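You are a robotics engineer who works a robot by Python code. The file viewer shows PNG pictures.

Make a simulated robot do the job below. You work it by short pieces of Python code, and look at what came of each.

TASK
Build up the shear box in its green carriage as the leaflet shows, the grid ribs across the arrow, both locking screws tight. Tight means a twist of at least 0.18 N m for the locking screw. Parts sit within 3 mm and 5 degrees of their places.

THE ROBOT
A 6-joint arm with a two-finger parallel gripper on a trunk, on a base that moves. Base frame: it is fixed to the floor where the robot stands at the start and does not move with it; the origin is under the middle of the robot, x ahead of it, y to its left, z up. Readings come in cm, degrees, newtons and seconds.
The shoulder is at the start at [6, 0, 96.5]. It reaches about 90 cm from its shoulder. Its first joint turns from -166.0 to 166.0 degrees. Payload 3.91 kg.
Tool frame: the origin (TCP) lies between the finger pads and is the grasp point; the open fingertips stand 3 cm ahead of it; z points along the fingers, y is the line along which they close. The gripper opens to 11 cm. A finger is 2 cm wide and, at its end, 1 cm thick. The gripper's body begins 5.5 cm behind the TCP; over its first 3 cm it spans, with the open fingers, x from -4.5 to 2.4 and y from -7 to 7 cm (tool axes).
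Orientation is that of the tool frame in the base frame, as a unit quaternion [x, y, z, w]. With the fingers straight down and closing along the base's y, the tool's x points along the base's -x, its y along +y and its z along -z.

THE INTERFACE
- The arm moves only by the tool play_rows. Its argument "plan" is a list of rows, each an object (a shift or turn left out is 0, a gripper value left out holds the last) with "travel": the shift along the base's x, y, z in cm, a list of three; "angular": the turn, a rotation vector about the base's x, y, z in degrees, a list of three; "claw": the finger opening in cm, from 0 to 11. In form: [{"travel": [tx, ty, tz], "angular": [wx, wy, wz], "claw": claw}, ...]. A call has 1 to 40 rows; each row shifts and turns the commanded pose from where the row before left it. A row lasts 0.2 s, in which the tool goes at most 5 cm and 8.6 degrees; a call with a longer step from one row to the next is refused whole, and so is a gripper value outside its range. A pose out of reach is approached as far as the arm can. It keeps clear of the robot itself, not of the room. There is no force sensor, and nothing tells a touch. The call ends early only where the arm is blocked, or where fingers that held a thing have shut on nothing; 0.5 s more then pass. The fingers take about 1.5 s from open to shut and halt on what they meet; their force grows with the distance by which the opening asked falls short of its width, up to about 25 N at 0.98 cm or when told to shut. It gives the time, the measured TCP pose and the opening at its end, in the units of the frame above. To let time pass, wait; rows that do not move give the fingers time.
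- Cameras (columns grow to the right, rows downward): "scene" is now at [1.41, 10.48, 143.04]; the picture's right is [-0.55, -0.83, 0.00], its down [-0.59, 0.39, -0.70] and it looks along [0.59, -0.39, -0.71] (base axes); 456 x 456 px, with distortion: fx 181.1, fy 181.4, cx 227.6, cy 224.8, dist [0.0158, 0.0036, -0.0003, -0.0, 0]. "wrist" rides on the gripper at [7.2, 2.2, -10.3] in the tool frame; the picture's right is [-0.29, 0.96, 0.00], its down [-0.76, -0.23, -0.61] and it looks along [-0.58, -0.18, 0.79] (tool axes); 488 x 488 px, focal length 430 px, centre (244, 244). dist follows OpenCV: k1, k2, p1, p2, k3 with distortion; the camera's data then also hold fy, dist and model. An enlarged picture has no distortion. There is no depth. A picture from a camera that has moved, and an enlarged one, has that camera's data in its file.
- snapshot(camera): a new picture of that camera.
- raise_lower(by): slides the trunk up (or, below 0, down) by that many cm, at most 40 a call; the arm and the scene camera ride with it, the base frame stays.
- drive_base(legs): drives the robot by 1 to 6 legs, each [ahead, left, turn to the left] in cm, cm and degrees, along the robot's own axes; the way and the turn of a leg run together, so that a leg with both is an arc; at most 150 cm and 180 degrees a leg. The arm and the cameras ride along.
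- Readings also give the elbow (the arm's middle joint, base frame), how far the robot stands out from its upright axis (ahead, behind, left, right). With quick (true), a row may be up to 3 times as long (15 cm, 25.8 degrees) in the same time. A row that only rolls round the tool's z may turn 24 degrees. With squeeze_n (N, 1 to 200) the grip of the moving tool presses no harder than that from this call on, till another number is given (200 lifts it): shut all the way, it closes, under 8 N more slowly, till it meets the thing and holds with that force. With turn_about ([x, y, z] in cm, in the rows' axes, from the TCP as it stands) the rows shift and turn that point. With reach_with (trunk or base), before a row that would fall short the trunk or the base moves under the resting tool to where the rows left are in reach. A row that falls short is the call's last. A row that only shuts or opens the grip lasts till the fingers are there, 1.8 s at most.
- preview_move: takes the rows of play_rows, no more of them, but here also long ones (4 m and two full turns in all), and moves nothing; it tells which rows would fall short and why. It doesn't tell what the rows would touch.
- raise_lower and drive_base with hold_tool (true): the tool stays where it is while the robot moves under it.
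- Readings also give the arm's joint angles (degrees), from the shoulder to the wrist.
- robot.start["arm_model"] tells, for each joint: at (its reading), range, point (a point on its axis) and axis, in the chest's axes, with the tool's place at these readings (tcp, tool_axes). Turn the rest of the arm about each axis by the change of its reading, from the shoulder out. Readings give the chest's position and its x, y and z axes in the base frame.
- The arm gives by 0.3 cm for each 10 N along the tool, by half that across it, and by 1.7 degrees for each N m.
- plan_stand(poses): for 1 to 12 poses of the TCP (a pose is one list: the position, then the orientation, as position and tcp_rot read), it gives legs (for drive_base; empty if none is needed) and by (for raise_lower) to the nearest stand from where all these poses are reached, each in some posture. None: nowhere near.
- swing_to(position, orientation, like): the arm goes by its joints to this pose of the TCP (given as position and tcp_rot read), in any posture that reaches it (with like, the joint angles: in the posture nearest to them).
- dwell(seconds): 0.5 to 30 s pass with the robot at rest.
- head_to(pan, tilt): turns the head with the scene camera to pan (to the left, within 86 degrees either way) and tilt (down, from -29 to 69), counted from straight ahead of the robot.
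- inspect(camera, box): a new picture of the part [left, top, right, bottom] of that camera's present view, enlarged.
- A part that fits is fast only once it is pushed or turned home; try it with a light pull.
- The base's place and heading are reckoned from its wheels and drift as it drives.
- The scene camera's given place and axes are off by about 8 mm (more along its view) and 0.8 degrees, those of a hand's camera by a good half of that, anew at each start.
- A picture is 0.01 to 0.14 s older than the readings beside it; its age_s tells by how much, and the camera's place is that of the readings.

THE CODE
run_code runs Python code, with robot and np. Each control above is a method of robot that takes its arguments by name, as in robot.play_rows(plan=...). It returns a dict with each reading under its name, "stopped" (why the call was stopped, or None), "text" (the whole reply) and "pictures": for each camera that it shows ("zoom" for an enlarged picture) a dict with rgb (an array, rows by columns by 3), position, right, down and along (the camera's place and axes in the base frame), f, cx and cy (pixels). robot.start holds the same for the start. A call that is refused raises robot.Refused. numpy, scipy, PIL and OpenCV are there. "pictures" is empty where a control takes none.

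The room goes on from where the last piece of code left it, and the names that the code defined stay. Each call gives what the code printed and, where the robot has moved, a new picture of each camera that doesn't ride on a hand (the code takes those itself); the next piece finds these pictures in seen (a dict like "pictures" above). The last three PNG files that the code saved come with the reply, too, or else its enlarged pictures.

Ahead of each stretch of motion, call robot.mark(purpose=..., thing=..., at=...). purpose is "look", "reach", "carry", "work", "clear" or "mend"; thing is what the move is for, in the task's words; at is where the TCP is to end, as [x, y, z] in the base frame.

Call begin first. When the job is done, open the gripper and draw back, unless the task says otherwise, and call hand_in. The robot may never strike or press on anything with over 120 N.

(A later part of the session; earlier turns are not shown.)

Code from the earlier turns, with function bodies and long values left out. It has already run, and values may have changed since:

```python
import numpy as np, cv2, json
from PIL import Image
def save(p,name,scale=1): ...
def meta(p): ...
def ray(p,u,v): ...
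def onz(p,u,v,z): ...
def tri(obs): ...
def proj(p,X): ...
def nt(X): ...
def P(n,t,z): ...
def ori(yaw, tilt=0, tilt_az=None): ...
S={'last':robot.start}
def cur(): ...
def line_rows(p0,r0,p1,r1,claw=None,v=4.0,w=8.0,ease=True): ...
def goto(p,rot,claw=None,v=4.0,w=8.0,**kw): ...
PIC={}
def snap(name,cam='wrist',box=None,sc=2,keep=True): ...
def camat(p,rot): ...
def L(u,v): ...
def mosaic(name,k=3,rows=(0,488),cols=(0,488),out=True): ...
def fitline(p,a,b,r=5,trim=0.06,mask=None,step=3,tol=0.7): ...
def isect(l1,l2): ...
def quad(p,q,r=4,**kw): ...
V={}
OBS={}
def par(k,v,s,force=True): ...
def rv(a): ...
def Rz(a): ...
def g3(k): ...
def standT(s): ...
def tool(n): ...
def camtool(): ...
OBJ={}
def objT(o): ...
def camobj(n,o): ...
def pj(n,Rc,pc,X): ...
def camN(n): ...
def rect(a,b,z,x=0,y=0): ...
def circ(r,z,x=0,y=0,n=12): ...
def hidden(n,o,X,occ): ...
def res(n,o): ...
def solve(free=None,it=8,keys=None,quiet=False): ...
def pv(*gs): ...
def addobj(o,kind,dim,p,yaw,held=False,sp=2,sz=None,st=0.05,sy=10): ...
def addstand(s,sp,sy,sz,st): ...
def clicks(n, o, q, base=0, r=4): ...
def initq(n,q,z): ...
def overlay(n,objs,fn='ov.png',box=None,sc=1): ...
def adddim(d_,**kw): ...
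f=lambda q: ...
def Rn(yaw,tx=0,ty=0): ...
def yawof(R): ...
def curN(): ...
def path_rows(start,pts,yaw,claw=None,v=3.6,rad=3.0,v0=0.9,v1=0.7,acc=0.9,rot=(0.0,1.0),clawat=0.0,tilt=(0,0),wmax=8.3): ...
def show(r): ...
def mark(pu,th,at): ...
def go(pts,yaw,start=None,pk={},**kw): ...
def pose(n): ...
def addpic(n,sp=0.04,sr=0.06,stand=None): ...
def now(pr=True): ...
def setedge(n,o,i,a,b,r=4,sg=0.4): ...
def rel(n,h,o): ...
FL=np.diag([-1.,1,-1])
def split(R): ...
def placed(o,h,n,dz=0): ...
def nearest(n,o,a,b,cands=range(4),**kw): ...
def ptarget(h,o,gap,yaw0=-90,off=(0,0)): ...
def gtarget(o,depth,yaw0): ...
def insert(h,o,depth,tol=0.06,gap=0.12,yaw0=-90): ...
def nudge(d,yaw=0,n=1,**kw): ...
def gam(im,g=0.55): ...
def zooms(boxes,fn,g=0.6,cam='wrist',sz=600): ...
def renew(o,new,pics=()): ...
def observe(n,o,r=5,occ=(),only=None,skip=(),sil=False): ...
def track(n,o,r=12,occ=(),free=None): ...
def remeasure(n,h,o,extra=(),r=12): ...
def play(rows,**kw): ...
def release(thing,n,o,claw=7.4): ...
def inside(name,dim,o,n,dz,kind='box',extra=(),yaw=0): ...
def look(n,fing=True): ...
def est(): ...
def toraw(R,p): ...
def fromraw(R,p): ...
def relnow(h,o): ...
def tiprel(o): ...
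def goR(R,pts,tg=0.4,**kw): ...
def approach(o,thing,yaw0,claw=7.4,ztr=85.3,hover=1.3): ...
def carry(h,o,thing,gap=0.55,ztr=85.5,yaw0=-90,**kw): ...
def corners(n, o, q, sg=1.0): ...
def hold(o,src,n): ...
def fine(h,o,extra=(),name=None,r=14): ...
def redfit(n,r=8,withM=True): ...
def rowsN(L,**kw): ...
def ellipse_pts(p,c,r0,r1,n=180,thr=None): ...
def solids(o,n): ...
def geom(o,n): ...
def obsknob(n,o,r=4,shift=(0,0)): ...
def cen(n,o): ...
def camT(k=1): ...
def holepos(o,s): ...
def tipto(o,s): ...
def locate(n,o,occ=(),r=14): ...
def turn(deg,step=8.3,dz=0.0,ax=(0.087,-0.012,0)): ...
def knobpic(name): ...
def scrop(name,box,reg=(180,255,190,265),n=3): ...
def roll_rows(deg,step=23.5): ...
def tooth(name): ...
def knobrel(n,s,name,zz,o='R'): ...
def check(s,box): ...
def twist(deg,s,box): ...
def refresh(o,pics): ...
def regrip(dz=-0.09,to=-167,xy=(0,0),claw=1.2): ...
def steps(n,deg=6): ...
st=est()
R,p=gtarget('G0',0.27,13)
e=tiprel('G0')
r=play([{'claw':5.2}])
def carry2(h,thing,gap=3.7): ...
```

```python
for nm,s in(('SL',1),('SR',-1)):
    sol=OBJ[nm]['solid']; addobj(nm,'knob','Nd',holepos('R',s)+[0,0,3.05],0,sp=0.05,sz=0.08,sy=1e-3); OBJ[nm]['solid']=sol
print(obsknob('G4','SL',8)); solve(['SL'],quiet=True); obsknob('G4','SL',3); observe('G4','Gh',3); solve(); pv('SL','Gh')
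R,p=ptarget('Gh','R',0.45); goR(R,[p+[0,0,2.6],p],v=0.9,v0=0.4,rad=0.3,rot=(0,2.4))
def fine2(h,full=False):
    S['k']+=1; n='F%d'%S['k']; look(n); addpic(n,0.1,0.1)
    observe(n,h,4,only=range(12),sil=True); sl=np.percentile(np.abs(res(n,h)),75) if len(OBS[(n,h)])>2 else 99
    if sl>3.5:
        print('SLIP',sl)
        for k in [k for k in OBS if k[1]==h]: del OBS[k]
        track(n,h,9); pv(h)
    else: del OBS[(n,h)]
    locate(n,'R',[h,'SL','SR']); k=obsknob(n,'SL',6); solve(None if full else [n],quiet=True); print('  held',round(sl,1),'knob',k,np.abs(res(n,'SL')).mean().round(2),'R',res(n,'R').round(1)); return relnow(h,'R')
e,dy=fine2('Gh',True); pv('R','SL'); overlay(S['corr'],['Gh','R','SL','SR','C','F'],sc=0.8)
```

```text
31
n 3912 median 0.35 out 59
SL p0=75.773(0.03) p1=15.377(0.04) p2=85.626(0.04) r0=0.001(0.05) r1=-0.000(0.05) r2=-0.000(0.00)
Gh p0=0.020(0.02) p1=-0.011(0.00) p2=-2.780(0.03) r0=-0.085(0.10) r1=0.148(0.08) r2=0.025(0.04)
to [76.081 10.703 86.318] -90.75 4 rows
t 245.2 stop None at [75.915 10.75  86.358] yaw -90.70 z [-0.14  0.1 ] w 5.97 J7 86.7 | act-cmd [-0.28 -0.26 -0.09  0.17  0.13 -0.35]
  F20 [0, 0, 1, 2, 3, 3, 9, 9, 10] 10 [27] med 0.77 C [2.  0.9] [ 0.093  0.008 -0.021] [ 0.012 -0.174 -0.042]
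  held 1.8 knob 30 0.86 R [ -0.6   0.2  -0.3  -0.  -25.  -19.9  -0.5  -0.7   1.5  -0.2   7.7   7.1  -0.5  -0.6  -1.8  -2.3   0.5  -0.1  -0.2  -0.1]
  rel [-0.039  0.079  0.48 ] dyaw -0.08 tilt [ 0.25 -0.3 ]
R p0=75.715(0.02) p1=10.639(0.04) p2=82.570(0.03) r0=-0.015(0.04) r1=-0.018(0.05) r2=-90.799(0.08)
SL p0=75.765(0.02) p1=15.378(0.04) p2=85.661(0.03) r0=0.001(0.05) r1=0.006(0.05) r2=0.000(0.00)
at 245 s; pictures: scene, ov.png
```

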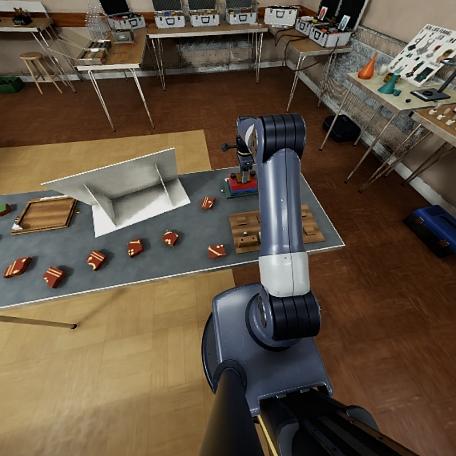

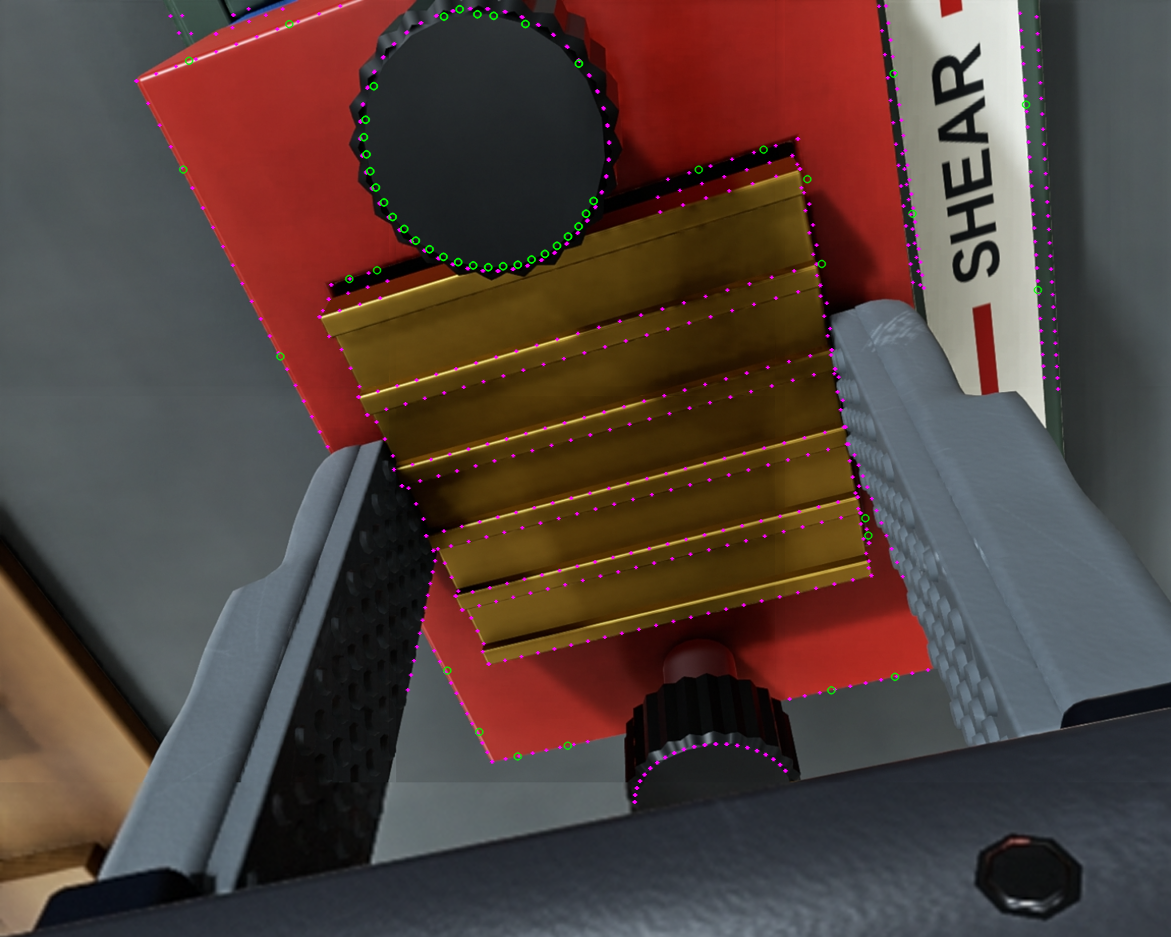

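```python
def refine(h,full=False):
    n=S['corr']; observe(n,'R',3,occ=[h,'SL','SR'],only=[0,1,2,3,10]); obsknob(n,'SL',3); solve(None if full else [n],quiet=True); print([x[0] for x in OBS[(n,'R')]],res(n,'R').round(1)); return relnow(h,'R')
def fine2(h,full=False):
    S['k']+=1; n='F%d'%S['k']; R_,p_=est(); look(n); addpic(n,0.1,0.1)
    for i in range(3): V[f'{n}.p{i}']=np.clip((p_-PIC[n]['pt'])[i]*0.7,-0.15,0.15)
    observe(n,h,4,occ=['SL'],only=range(12),sil=True); sl=np.percentile(np.abs(res(n,h)),75) if len(OBS[(n,h)])>2 else 99
    if sl>3.5:
        print('SLIP',sl)
        for k in [k for k in OBS if k[1]==h]: del OBS[k]
        track(n,h,9,occ=['SL']); pv(h)
    else: del OBS[(n,h)]
    oc=[h,'SL','SR']; observe(n,'R',12,occ=oc,only=[0,3]); observe(n,'C',12,occ=oc+['R'],only=[27]); solve([n],quiet=True)
    observe(n,'R',5,occ=oc,only=[0,1,2,3,10]); obsknob(n,'SL',6); solve([n],quiet=True); print('  held',round(sl,1)); return refine(h,full)
e,dy=refine('Gh',True)
nudge(np.r_[-e[:2]*0.8,0.13-e[2]]); e,dy=fine2('Gh')
if np.abs(e[:2]).max()<0.06:
    nudge(np.r_[-e[:2]*0.4,-0.04-e[2]]); e,dy=fine2('Gh')
zooms([[115,100,160,145],[305,40,350,85]],'a.png',sz=500)
```

```text
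[0, 0, 1, 2, 3, 3, 10, 10] [-0.5  0.  -0.3  0.   0.2  0.8 -0.7 -0.8  0.2 -0.3 10.5 10.1  0.4 -0.4 -0.2 -0.1]
  rel [-0.026  0.075  0.474] dyaw -0.08 tilt [ 0.25 -0.3 ]
t 245.6 stop None at [75.968 10.751 86.028] yaw -90.77 z [-0.14  0.03] w 5.97 J7 86.6 | act-cmd [-0.25 -0.2  -0.08  0.1   0.14 -0.42]
  held 1.9
[0, 0, 1, 2, 3, 3, 10, 10] [-0.4  0.1 -1.  -0.8 -0.5 -0.8  2.   1.8  0.7  0.2 10.4  9.8  0.  -1.2 -1.3 -0.7]
  rel [-0.054 -0.023  0.167] dyaw -0.09 tilt [ 0.22 -0.33]
t 246.1 stop None at [76.096 10.831 85.948] yaw -90.78 z [-0.16  0.19] w 5.97 J7 86.6 | act-cmd [-0.14 -0.13  0.05  0.27  0.15 -0.42]
  held 1.9
[0, 0, 1, 2, 3, 3, 10, 10] [-0.2  0.3 -0.7 -0.5 -0.6 -1.   2.   1.8  0.6  0.2 10.8 10.2  0.1 -0.7 -0.6 -1. ]
  rel [ 0.031  0.001 -0.05 ] dyaw -0.09 tilt [ 0.24 -0.35]
at 246 s; pictures: scene, a.png
```

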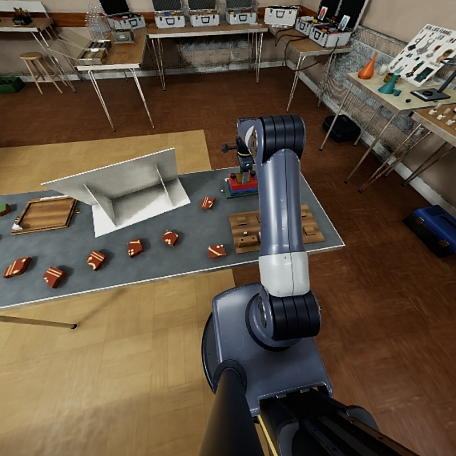

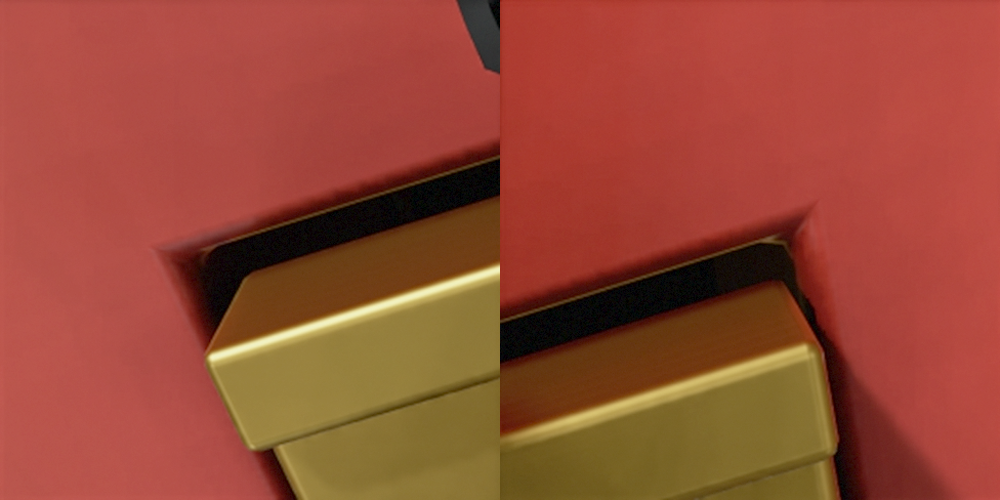

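```python
def release2(thing,n,claw=7.4):
    mark('clear',thing,est()[1]+[0,0,5]); play([{'claw':claw}]); S['held']=None; look(n); addpic(n,0.1,0.1); oc=['SL','SR']
    observe(n,'R',12,occ=oc,only=[0,3,10]); solve([n],quiet=True); observe(n,'R',4,occ=oc,only=[0,1,2,3,8,9,10,11]); obsknob(n,'SL',4); solve([n],quiet=True); pv(n)
release2('second grid plate','G5')
addobj('G9','grid','Gd',g3('R.p')+[0,0,-0.98],V['R.r2'],sp=0.06,sz=0.3,st=2,sy=0.7)
print(observe('G5','G9',8,occ=['R','SL'],only=[0,1,3,10,11,18,19])); solve(['G9'],quiet=True); observe('G5','G9',4,occ=['R','SL'],skip=[4,5,6,7]); solve(['G9']); pv('G9'); print(g3('G9.p')-g3('R.p')); overlay('G5',['G9','R','SL','F'],sc=0.7); del OBS[('G5','G9')]
```

```text
t 246.9 stop None at [76.082 10.88  85.973] yaw -90.77 z [-0.2   0.17] w 7.46 J7 86.7 | act-cmd [-0.15 -0.08  0.08  0.24  0.19 -0.42]
G5 p0=0.022(0.00) r0=-0.054(0.02) p1=-0.144(0.00) r1=0.048(0.03) p2=-0.132(0.00) r2=0.063(0.02) w=7.444(0.00)
[0, 1, 3, 3, 3, 3, 3, 10, 11, 18, 19]
n 50 median 0.3 out 0
G9 p0=75.710(0.00) p1=10.667(0.00) p2=81.581(0.01) r0=-0.175(0.10) r1=0.129(0.15) r2=-90.786(0.05)
[ 0.001  0.022 -0.984]
at 247 s; pictures: scene, ov.png
```

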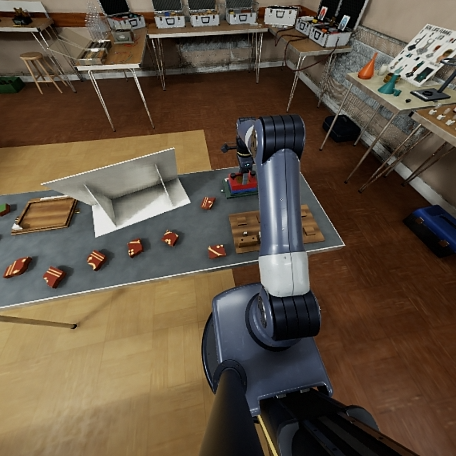

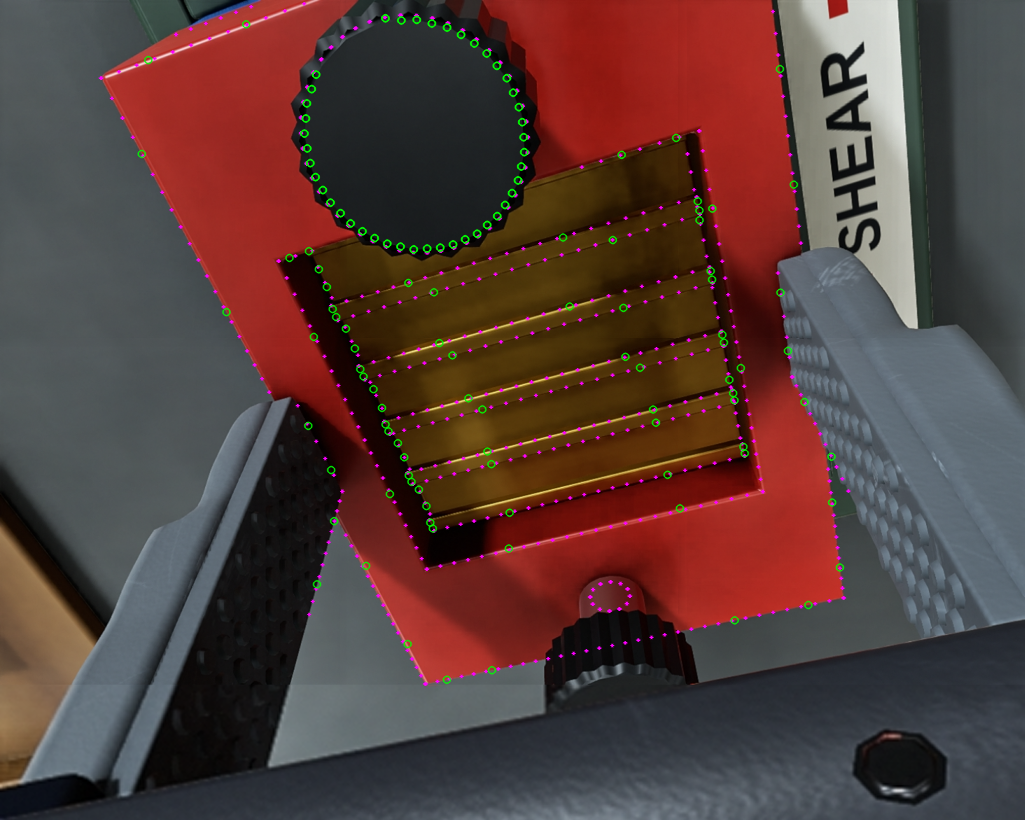

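```python
solve(); pv('R','SL')
def approach2(o,thing,yaw0,claw=7.4,hover=1.3,z2=87):
    R,p=gtarget(o,-hover,yaw0); st=est(); mark('reach',thing,p-[0,0,hover+0.2])
    return goR(R,[np.r_[st[1][:2],90.5],np.r_[p[:2],z2],p],claw=claw,clawat=4,rot=(6,0.8))
approach2('U0','second porous stone',-94)
look('U1'); observe('U1','U0',12,sil=True); solve(['U1'],quiet=True); print(observe('U1','U0',3)); solve(); pv('U0','U1'); e=tiprel('U0'); overlay('U1',['U0','F'])
assert np.abs(res('U1','U0')).max()<4
R,p=gtarget('U0',0.21,-94); goR(R,[p],v=0.7)
look('U2'); observe('U2','U0',9,sil=True); solve(['U2'],quiet=True); print(observe('U2','U0',3)); solve(['U2']); e=tiprel('U0')
```

```text
n 4338 median 0.37 out 72
R p0=75.710(0.02) p1=10.669(0.04) p2=82.579(0.02) r0=-0.032(0.04) r1=-0.035(0.04) r2=-90.775(0.06)
SL p0=75.765(0.02) p1=15.401(0.04) p2=85.655(0.03) r0=0.005(0.05) r1=-0.008(0.05) r2=-0.000(0.00)
to [45.159  7.145 82.44 ] -93.95 14 rows
t 250.7 stop None at [45.244  7.176 82.26 ] yaw -94.04 z [ 0.14 -0.01] w 7.46 J7 78.7 | act-cmd [-0.05 -0.15 -0.2   0.14 -0.06 -0.45]
[0, 1, 2, 3, 4]
n 4354 median 0.36 out 72
U0 p0=44.809(0.04) p1=7.169(0.04) p2=78.157(0.06) r0=0.002(0.05) r1=0.000(0.05) r2=85.896(0.08)
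U1 p0=-0.007(0.04) r0=-0.014(0.07) p1=-0.065(0.03) r1=0.002(0.08) p2=0.029(0.03) r2=0.010(0.07) w=7.451(0.01)
  tip-top [ 0.081 -0.04   1.157] dyaw -0.06 z [0.13 0.02]
to [45.163  7.15  80.922] -93.98 2 rows
t 251.5 stop None at [45.158  7.221 80.962] yaw -93.97 z [0.07 0.  ] w 7.46 J7 78.7 | act-cmd [-0.06 -0.14 -0.13  0.16 -0.04 -0.43]
[0, 1, 2, 3, 4]
n 18 median 0.34 out 0
  tip-top [-0.002  0.006 -0.143] dyaw -0.02 z [0.07 0.04]
at 251 s; pictures: scene, ov.png
```

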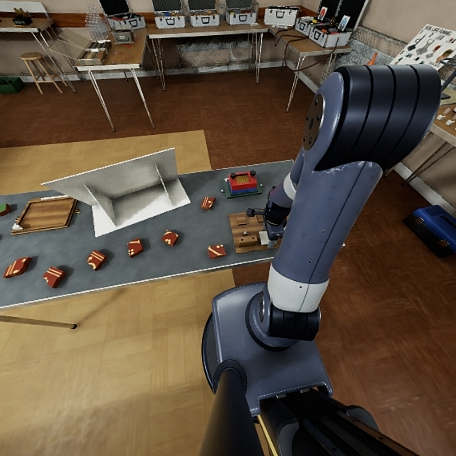

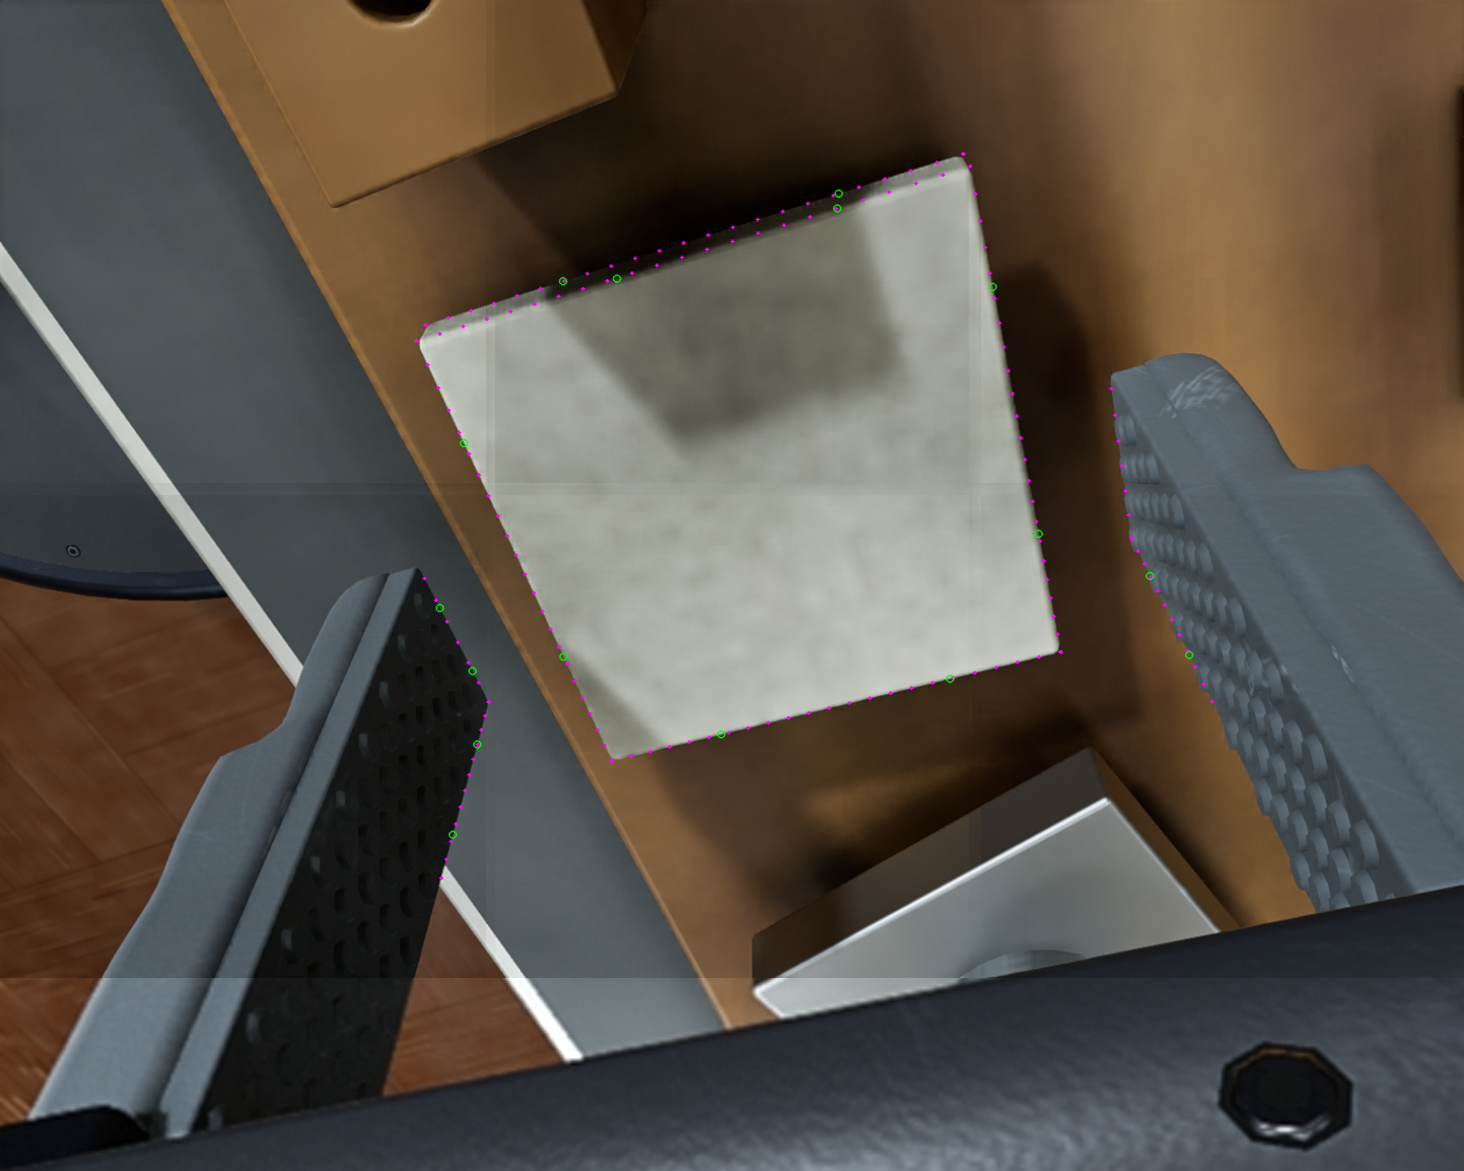

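```python
r=play([{'claw':5.2}]); S['held']='Uh'; look('U3'); hold('Uh','U0','U2'); track('U3','Uh',8); pv('Uh')
assert 5.8<r['width']<6.05 and abs(V['Uh.p2']+2.8)<0.13
carry2('Uh','second porous stone')
e,dy=fine2('Uh')
assert np.abs(e[:2]).max()<0.3
R,p=ptarget('Uh','R',0.35); goR(R,[p+[0,0,2.7],p],v=0.9,v0=0.4,rad=0.3,rot=(0,2.4))
e,dy=fine2('Uh'); overlay(S['corr'],['Uh','R','SL','SR','C','F'],sc=0.7)
```

```text
t 252.2 stop None at [45.21  7.19 81.05] yaw -93.97 z [-0.04 -0.02] w 5.93 J7 78.7 | act-cmd [-0.01 -0.17 -0.05  0.14  0.07 -0.44]
U3 Uh [1, 1, 2, 3, 3, 4] [0, 1, 1, 2, 3, 3, 4] res 0.6
Uh p0=-0.048(0.00) p1=-0.016(0.00) p2=-2.914(0.01) r0=-0.030(0.18) r1=-0.016(0.10) r2=-179.987(0.04)
to [76.07  10.673 89.662] -90.66 14 rows
t 256.0 stop None at [76.099 10.646 89.559] yaw -90.28 z [-0.31 -0.25] w 5.93 J7 86.4 | act-cmd [ 0.02 -0.2  -0.15 -0.09  0.37 -0.07]
  held 0.6
[1, 3, 10, 10] [ 0.2 -0.2  0.6 -0.6 -1.2 -1.1 -1.6  1.8]
  rel [-0.048 -0.035  3.611] dyaw 0.27 tilt [0.31 0.43]
to [76.07  10.671 86.312] -90.66 4 rows
t 257.1 stop None at [75.912 10.683 86.285] yaw -90.91 z [-0.2   0.15] w 5.93 J7 86.6 | act-cmd [-0.2  -0.17 -0.16  0.13  0.39 -0.43]
  held 1.1
[0, 0, 1, 2, 3, 3, 10, 10] [-0.3  0.4 -0.4 -0.2 -0.1 -0.2 -1.1 -0.9  0.5 -0.2 10.4  9.2  1.2 -2.9  0.3  0. ]
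  rel [-0.078 -0.008  0.422] dyaw -0.24 tilt [ 0.25 -0.19]
at 257 s; pictures: scene, ov.png
```

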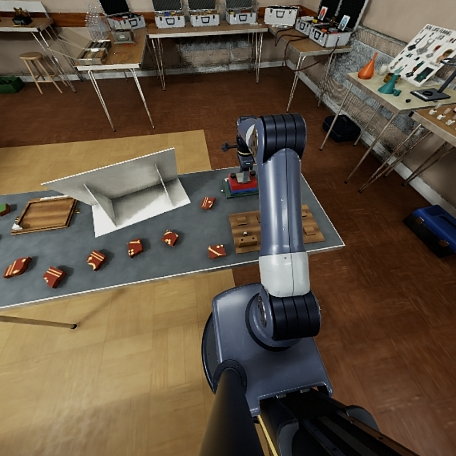

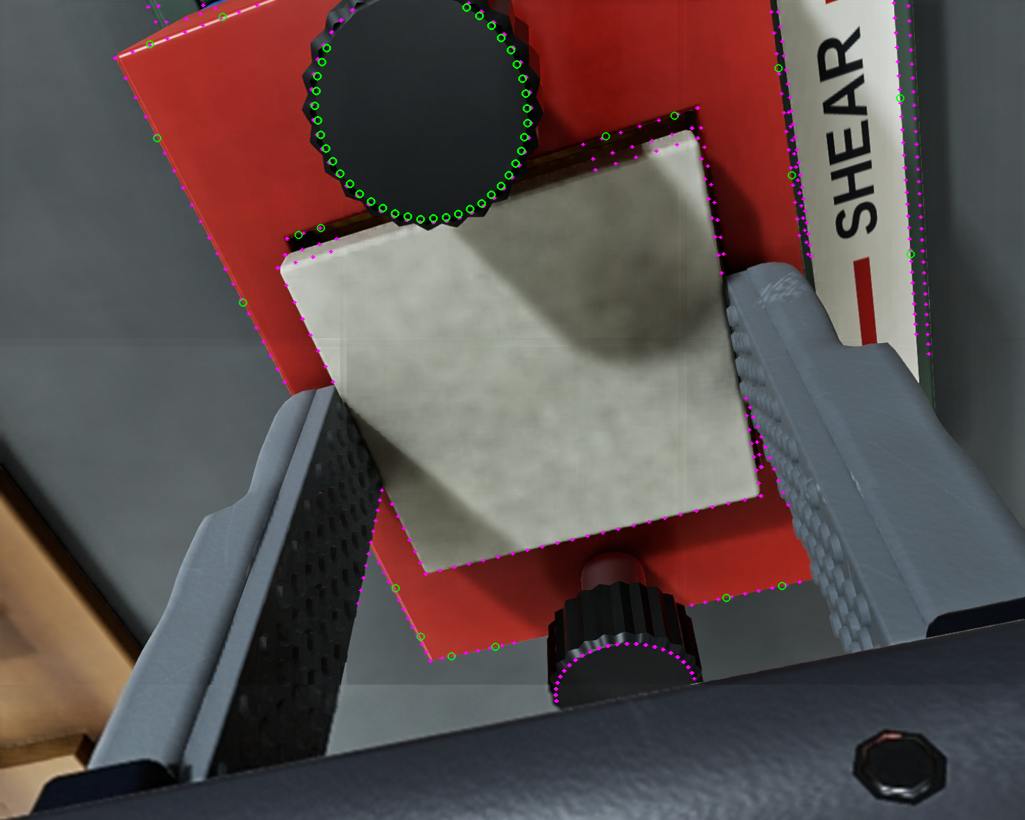

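```python
rowsN([[0.045,0.005,-0.25],[0,0,-0.2]]); e,dy=fine2('Uh')
zooms([[120,100,165,145],[305,40,350,85]],'a.png',sz=400)
if np.abs(e[:2]).max()<0.07 and e[2]<0.05:
    release2('second porous stone','U5'); inside('U9','Sd','R','U5',-0.43,extra=['SL'])
```

```text
t 258.0 stop None at [75.996 10.672 85.806] yaw -90.87 z [-0.07  0.18] w 5.93 J7 86.6 | act-cmd [-0.16 -0.19 -0.19  0.17  0.25 -0.39]
  held 1.1
[0, 0, 1, 2, 3, 3, 10, 10] [-0.   0.5 -0.1  0.3  0.  -0.4 -1.3 -1.5  0.3 -0.2  9.9 10.   1.2  0.9  0.2  0.8]
  rel [-0.053 -0.042 -0.001] dyaw -0.21 tilt [ 0.25 -0.21]
t 258.5 stop None at [75.988 10.706 85.892] yaw -90.81 z [0.34 0.08] w 7.42 J7 86.7 | act-cmd [-0.17 -0.15 -0.11  0.07 -0.15 -0.33]
U5 p0=-0.006(0.00) r0=-0.023(0.02) p1=-0.055(0.00) r1=0.132(0.03) p2=0.070(0.00) r2=-0.005(0.02) w=7.412(0.00)
[0, 1, 3]
[0, 1, 3]
U9 p0=75.662(0.00) p1=10.567(0.02) p2=82.020(0.01) r0=0.023(0.37) r1=0.180(0.28) r2=-91.082(0.10)
rel [-0.048 -0.099 -0.559]
at 259 s; pictures: scene, a.png, ov.png
```

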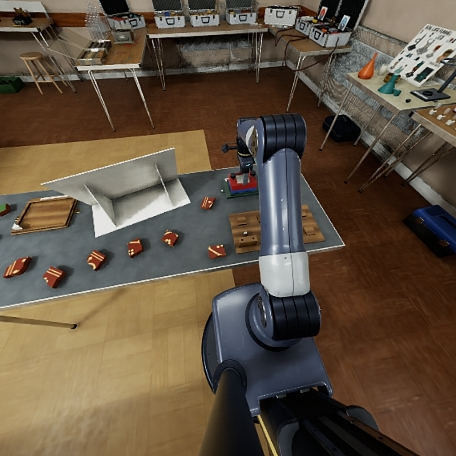

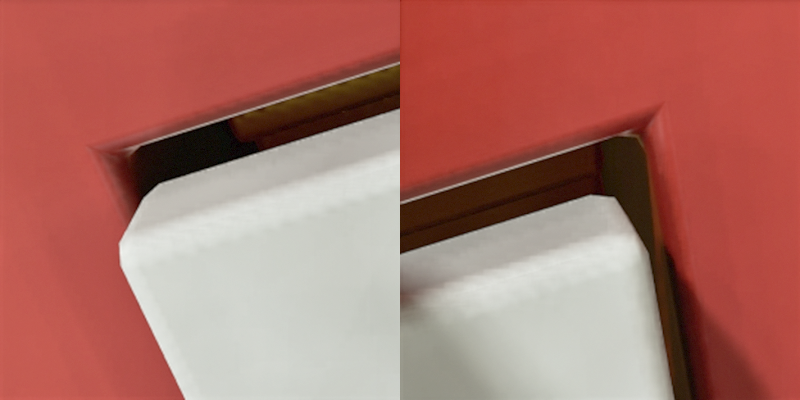

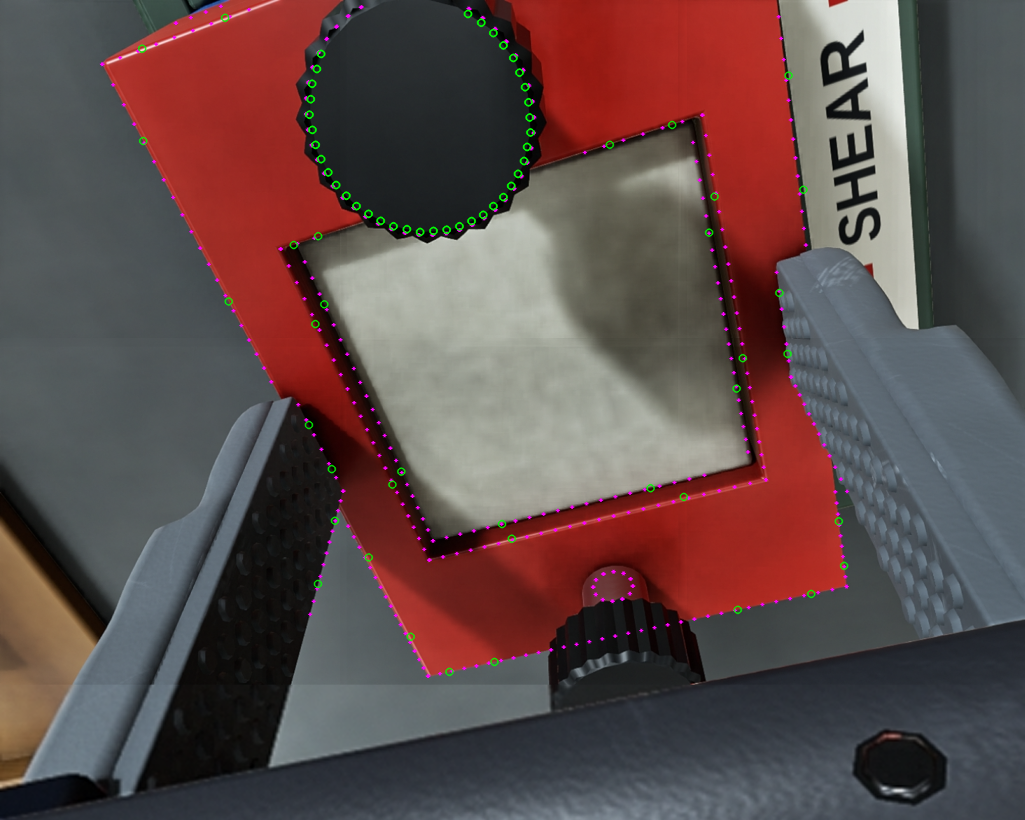

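```python
a=onz(camN('U1'),752,992,78.75);b=onz(camN('U1'),1108,798,78.75); d=(b-a)/np.linalg.norm(b-a); c=(a+b)/2+3*np.array([d[1],-d[0],0]); y=np.degrees(np.arctan2(d[1],d[0])); print(np.linalg.norm(b-a),c,y)
adddim('Pd',a=(5.99,0.02),h=(1.08,0.1),R=(1.35,0.2),H=(1.25,0.2),q=(0.55,0.2)); addobj('P0','pad','Pd',c,y,sz=0.15)
approach2('P0','loading pad',-90+y,hover=1.6)
look('P1'); observe('P1','P0',14,only=range(8),sil=True); solve(['P1','P0'],quiet=True); print(observe('P1','P0',4,only=range(8))); solve(['P1','P0','Pd']); pv('P0','Pd','P1'); e=tiprel('P0'); overlay('P1',['P0','F'],box=(250,0,1350,900))
```

```text
5.963092920888129 [45.73  -1.859 78.75 ] 18.03573189881652
to [46.104 -1.874 83.332] -71.84 14 rows
t 261.8 stop None at [46.141 -1.98  83.515] yaw -71.86 z [-0.11 -0.3 ] w 7.42 J7 42.6 | act-cmd [-0.14 -0.31  0.15 -0.27  0.23 -0.36]
[0, 1, 2, 3, 5]
n 16 median 0.26 out 0
P0 p0=45.707(0.08) p1=-1.913(0.08) p2=78.799(0.08) r0=-0.024(0.05) r1=-0.014(0.05) r2=17.964(0.11)
Pd a=5.991(0.02) h=1.229(0.03) R=1.350(0.20) H=1.250(0.20) q=0.550(0.20)
P1 p0=0.000(0.08) r0=0.061(0.08) p1=0.000(0.08) r1=0.035(0.08) p2=-0.014(0.07) r2=-0.000(0.08) w=7.423(0.00)
  tip-top [ 0.052 -0.062  1.72 ] dyaw 0.05 z [-0.15 -0.2 ]
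at 262 s; pictures: scene, ov.png
```

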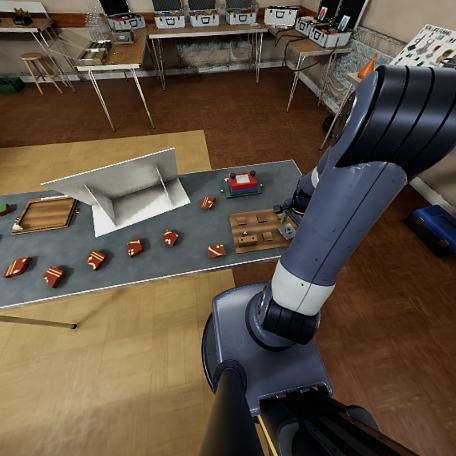

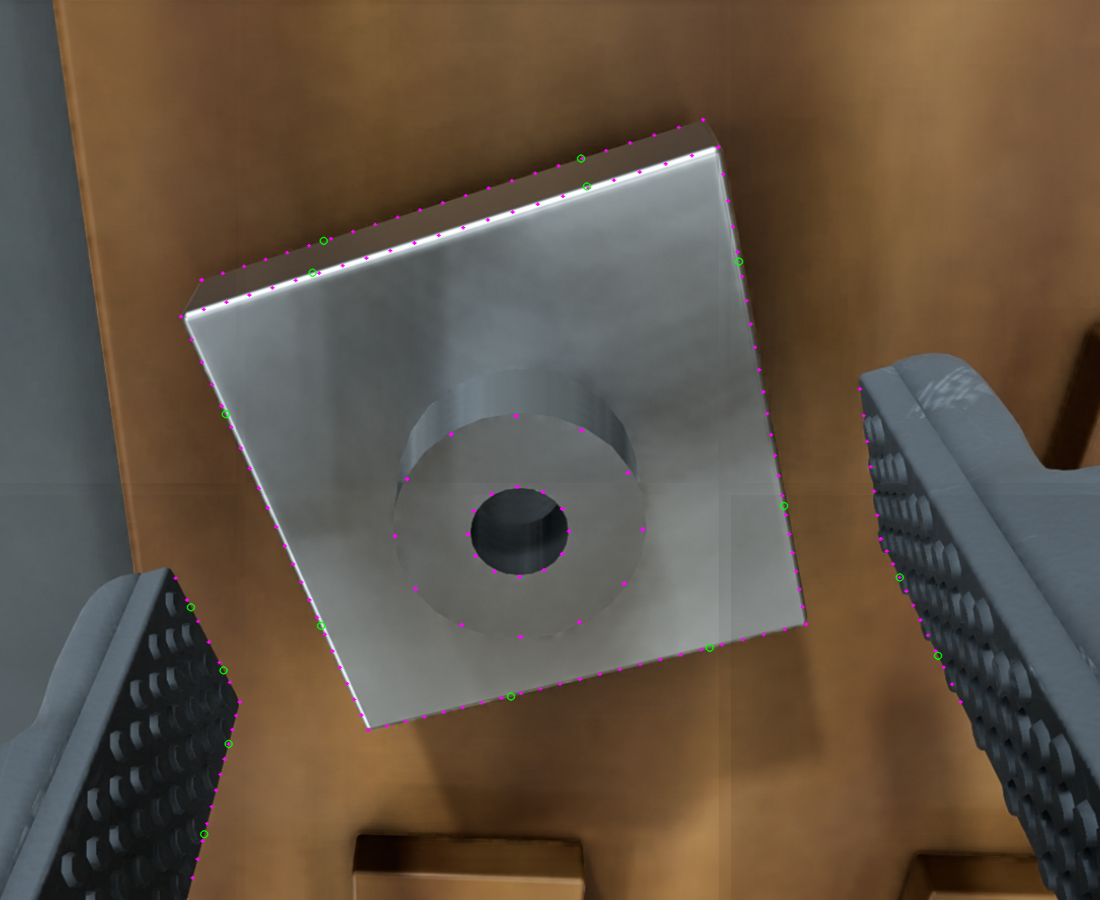

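```python
observe('P1','P0',4); solve(['P1','P0','Pd']); pv('Pd')
R,p=gtarget('P0',0.46,-72); goR(R,[p],v=0.8)
look('P2'); observe('P2','P0',9,only=range(8),sil=True); solve(['P2'],quiet=True); observe('P2','P0',3); solve(['P1','P2','P0','Pd']); e=tiprel('P0'); pv('Pd')
assert -0.62<e[2]<-0.33 and np.abs(e[:2]).max()<0.25
r=play([{'claw':4.9}]); S['held']='Ph'; look('P3'); hold('Ph','P0','P2'); observe('P3','Ph',8,only=range(8),sil=True); solve(['Ph'],quiet=True); observe('P3','Ph',3); solve(['Ph']); pv('Ph')
assert 5.8<r['width']<6.05 and abs(V['Ph.p2']+2.54)<0.17
carry2('Ph','loading pad')
e,dy=fine2('Ph')
assert np.abs(e[:2]).max()<0.3
R,p=ptarget('Ph','R',0.3); goR(R,[p+[0,0,2.75],p],v=0.9,v0=0.4,rad=0.3,rot=(0,2.4))
e,dy=fine2('Ph'); overlay(S['corr'],['Ph','R','SL','SR','C','F'],sc=0.7)
```

```text
n 56 median 0.26 out 0
Pd a=5.991(0.02) h=1.236(0.03) R=1.398(0.01) H=1.255(0.01) q=0.546(0.00)
to [46.085 -1.931 81.32 ] -71.91 3 rows
t 263.0 stop None at [46.075 -1.719 81.169] yaw -72.02 z [-0.16 -0.26] w 7.42 J7 42.7 | act-cmd [-0.14 -0.1  -0.02 -0.3   0.33 -0.47]
n 76 median 0.27 out 0
  tip-top [-0.094  0.182 -0.492] dyaw 0.01 z [-0.21 -0.21]
Pd a=5.990(0.02) h=1.227(0.03) R=1.397(0.01) H=1.262(0.01) q=0.546(0.00)
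t 264.3 stop None at [46.028 -1.7   81.14 ] yaw -72.01 z [-0.17 -0.27] w 6.0 J7 42.7 | act-cmd [-0.19 -0.08 -0.05 -0.31  0.34 -0.46]
n 42 median 0.31 out 2
Ph p0=0.085(0.00) p1=-0.041(0.00) p2=-2.484(0.01) r0=-0.035(0.10) r1=-0.136(0.08) r2=89.983(0.05)
to [76.096 10.801 89.964] -90.63 15 rows
t 268.5 stop None at [76.207 10.673 89.862] yaw -90.40 z [ 0.25 -0.13] w 6.0 J7 86.4 | act-cmd [-0.08 -0.21 -0.15 -0.19  0.09 -0.23]
  held 3.3
[1, 3, 10, 10] [ 0.1 -0.2  0.   0.1  0.2  0.1  0.1 -0. ]
  rel [ 0.157 -0.175  3.647] dyaw 0.23 tilt [-0.19  0.18]
to [76.096 10.798 86.564] -90.63 4 rows
t 269.6 stop None at [75.947 10.818 86.55 ] yaw -90.49 z [ 0.3 -0.2] w 6.0 J7 86.5 | act-cmd [-0.2  -0.22 -0.11 -0.34 -0.04 -0.09]
  held 2.1
[0, 0, 1, 2, 3, 3, 10, 10] [-0.7 -0.1  0.7  0.3  0.  -0.6 -0.9 -1.1  0.6 -0.3  9.4  9.4  1.7  1.5 -2.6  0.9]
  rel [-0.048 -0.027  0.346] dyaw 0.16 tilt [-0.16  0.27]
at 270 s; pictures: scene, ov.png
```

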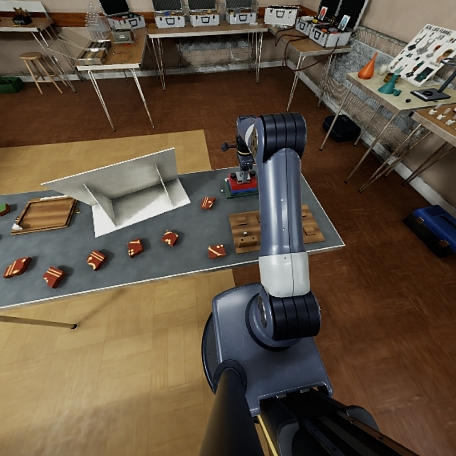

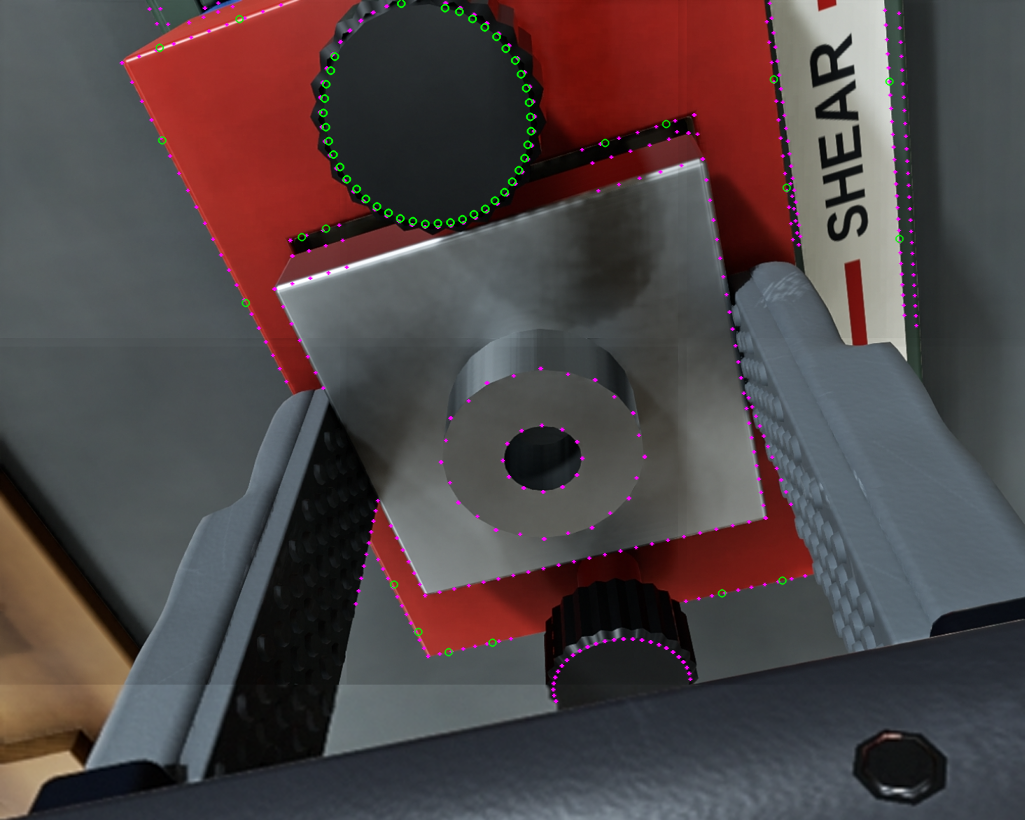

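```python
rowsN([[0.035,0.02,-0.22],[0,0,-0.25],[0,0,-0.25]]); e,dy=fine2('Ph')
if np.abs(e[:2]).max()<0.11 and e[2]<-0.22:
    release2('loading pad','P5')
    addobj('P9','pad','Pd',g3('R.p')+[0,0,0.8],V['R.r2'],sp=0.1,sz=0.3,st=2,sy=1)
    observe('P5','P9',9,occ=['R','SL'],only=range(4),sil=True); solve(['P9'],quiet=True); observe('P5','P9',4,occ=['R','SL'],skip=[4,5,6,7]); solve(['P9']); pv('P9'); print(g3('P9.p')-g3('R.p')); overlay('P5',['P9','R','SL','F'],sc=0.7)
obs=[('A2',290,346),('N1',479.5,383),('N2',442,474),('N4',502.5,307),('A1',440,152)]
X,e=tri([(camN(n),u,v) for n,u,v in obs]); print('ball',X,e)
Image.fromarray(np.hstack([cv2.resize(gam(PIC[n]['rgb'][int(v)-100:int(v)+80,int(u)-90:int(u)+90],0.8),None,fx=2,fy=2,interpolation=cv2.INTER_CUBIC) for n,u,v in obs[:4]])).save('a.png')
```

```text
t 270.5 stop None at [76.171 10.817 85.982] yaw -90.40 z [ 0.28 -0.22] w 6.0 J7 86.6 | act-cmd [-0.01 -0.25  0.04 -0.35 -0.02  0.  ]
SLIP 3.7693316334241422
F28 Ph [0, 2, 2, 3, 5] [0, 1, 1, 3, 5, 8, 10, 11, 12, 16, 19, 20, 21, 22, 23, 24, 25, 26, 27, 28, 29, 30, 31] res 3.7
Ph p0=0.073(0.01) p1=-0.016(0.00) p2=-2.453(0.01) r0=0.413(0.15) r1=-0.038(0.09) r2=89.700(0.09)
  held 3.8
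[0, 0, 1, 2, 3, 3, 10, 10] [-1.1 -0.4 -1.2 -0.7  0.2 -0.4 -0.7 -0.4  0.7  0.1  9.9  9.1 -5.2 -4.3 -2.7 -2.6]
  rel [ 0.075  0.047 -0.253] dyaw -0.09 tilt [-0.61  0.17]
t 271.4 stop None at [76.093 10.827 85.835] yaw -90.55 z [0.22 0.02] w 7.38 J7 86.6 | act-cmd [-0.08 -0.24 -0.11 -0.12  0.04 -0.15]
P5 p0=0.009(0.00) r0=0.017(0.03) p1=-0.007(0.00) r1=0.170(0.03) p2=0.052(0.00) r2=-0.119(0.02) w=7.378(0.01)
n 44 median 0.37 out 1
P9 p0=75.744(0.00) p1=10.704(0.01) p2=83.298(0.01) r0=-0.039(0.08) r1=0.249(0.10) r2=-90.840(0.07)
[0.034 0.038 0.718]
ball [48.515 15.658 77.999] [0.01, 0.01, 0.02, 0.01, 0.02]
at 271 s; pictures: scene, ov.png, a.png
```

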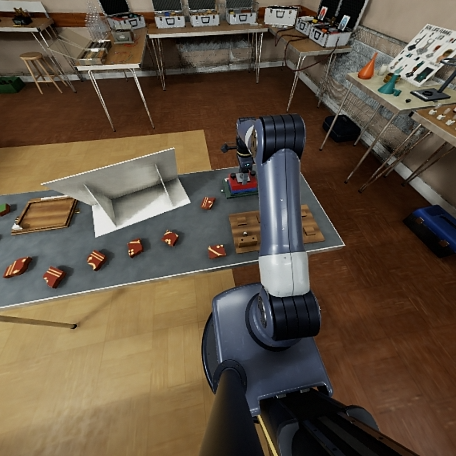

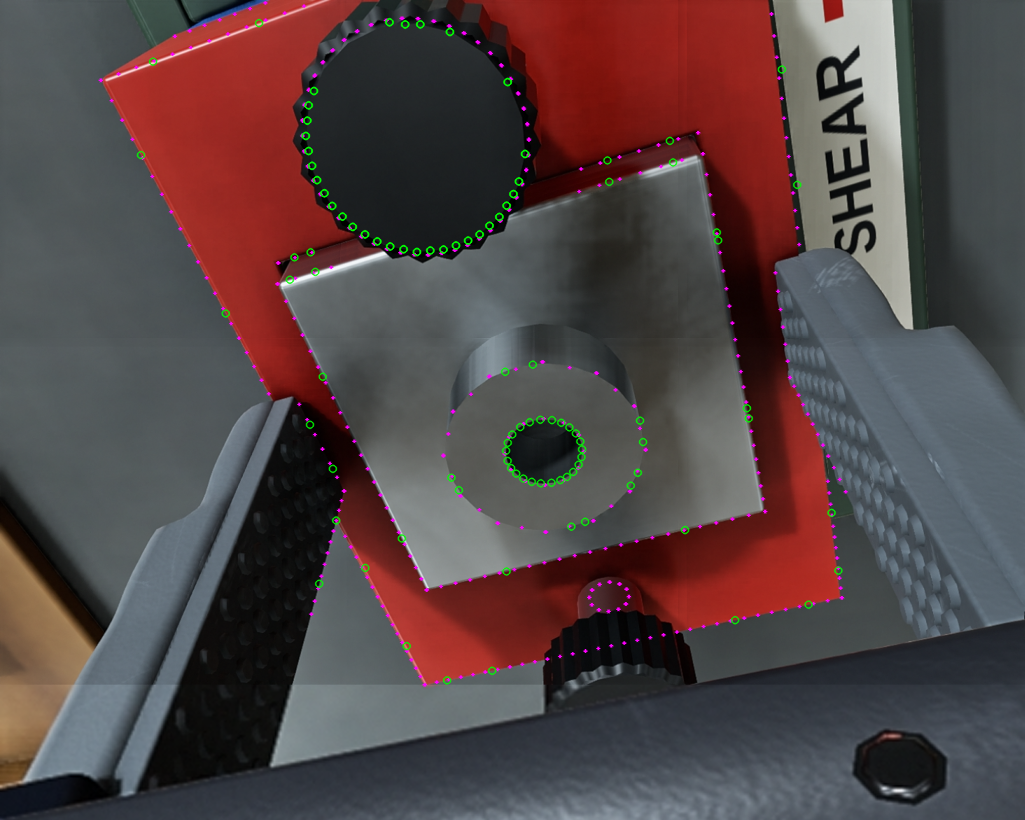

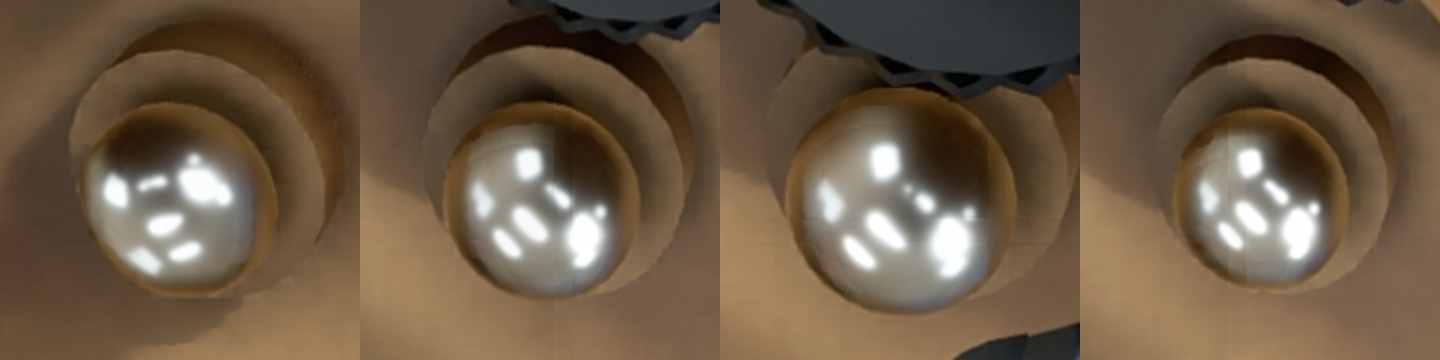

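```python
BALL=X.copy(); cN=camN('N1'); print('dia',98*((BALL-cN['position'])@cN['along'])/1290/1.03)
rg,e=tri([(camN('A2'),200+198/2,246+174/2),(camN('N1'),389+193/2,283+170/2),(camN('N4'),412+192/2,207+174/2)]); print('ring top',rg,e)
print('block far corner',onz(camN('N20'),974/0.8,312/0.8,80.48))
solve(); pv('P9')
R,p=toraw(Rz(-5)@FL,BALL+[0,0,3+1.6]); st=est(); mark('reach','steel ball',p-[0,0,1.85])
goR(R,[np.r_[st[1][:2],91.5],np.r_[p[:2],89],p],claw=3.2,clawat=7,rot=(5,1.5))
look('Q1'); n='Q1'; print(proj(camN('Q1'),BALL)); Image.fromarray(gam(PIC['Q1']['rgb'][300:700,570:970],0.8)).resize((1200,1200),Image.LANCZOS).save('a.png'); Image.fromarray(PIC['Q1']['lo']).save('b.png')
```

```text
dia 1.5720543418501065
ring top [48.508 15.648 77.357] [0.0, 0.01, 0.01]
block far corner [45.675 19.352 80.48 ]
n 5284 median 0.37 out 93
P9 p0=75.744(0.02) p1=10.700(0.04) p2=83.280(0.04) r0=-0.053(0.11) r1=0.231(0.11) r2=-90.838(0.09)
to [48.846 15.652 82.552] -4.87 15 rows
t 275.4 stop None at [48.846 15.754 82.642] yaw -5.04 z [-0.15  0.12] w 3.15 J7 5.9 | act-cmd [-0.08 -0.13  0.01 -0.05  0.12 -0.42]
[762.341 492.26 ]
at 275 s; pictures: scene, a.png, b.png
```

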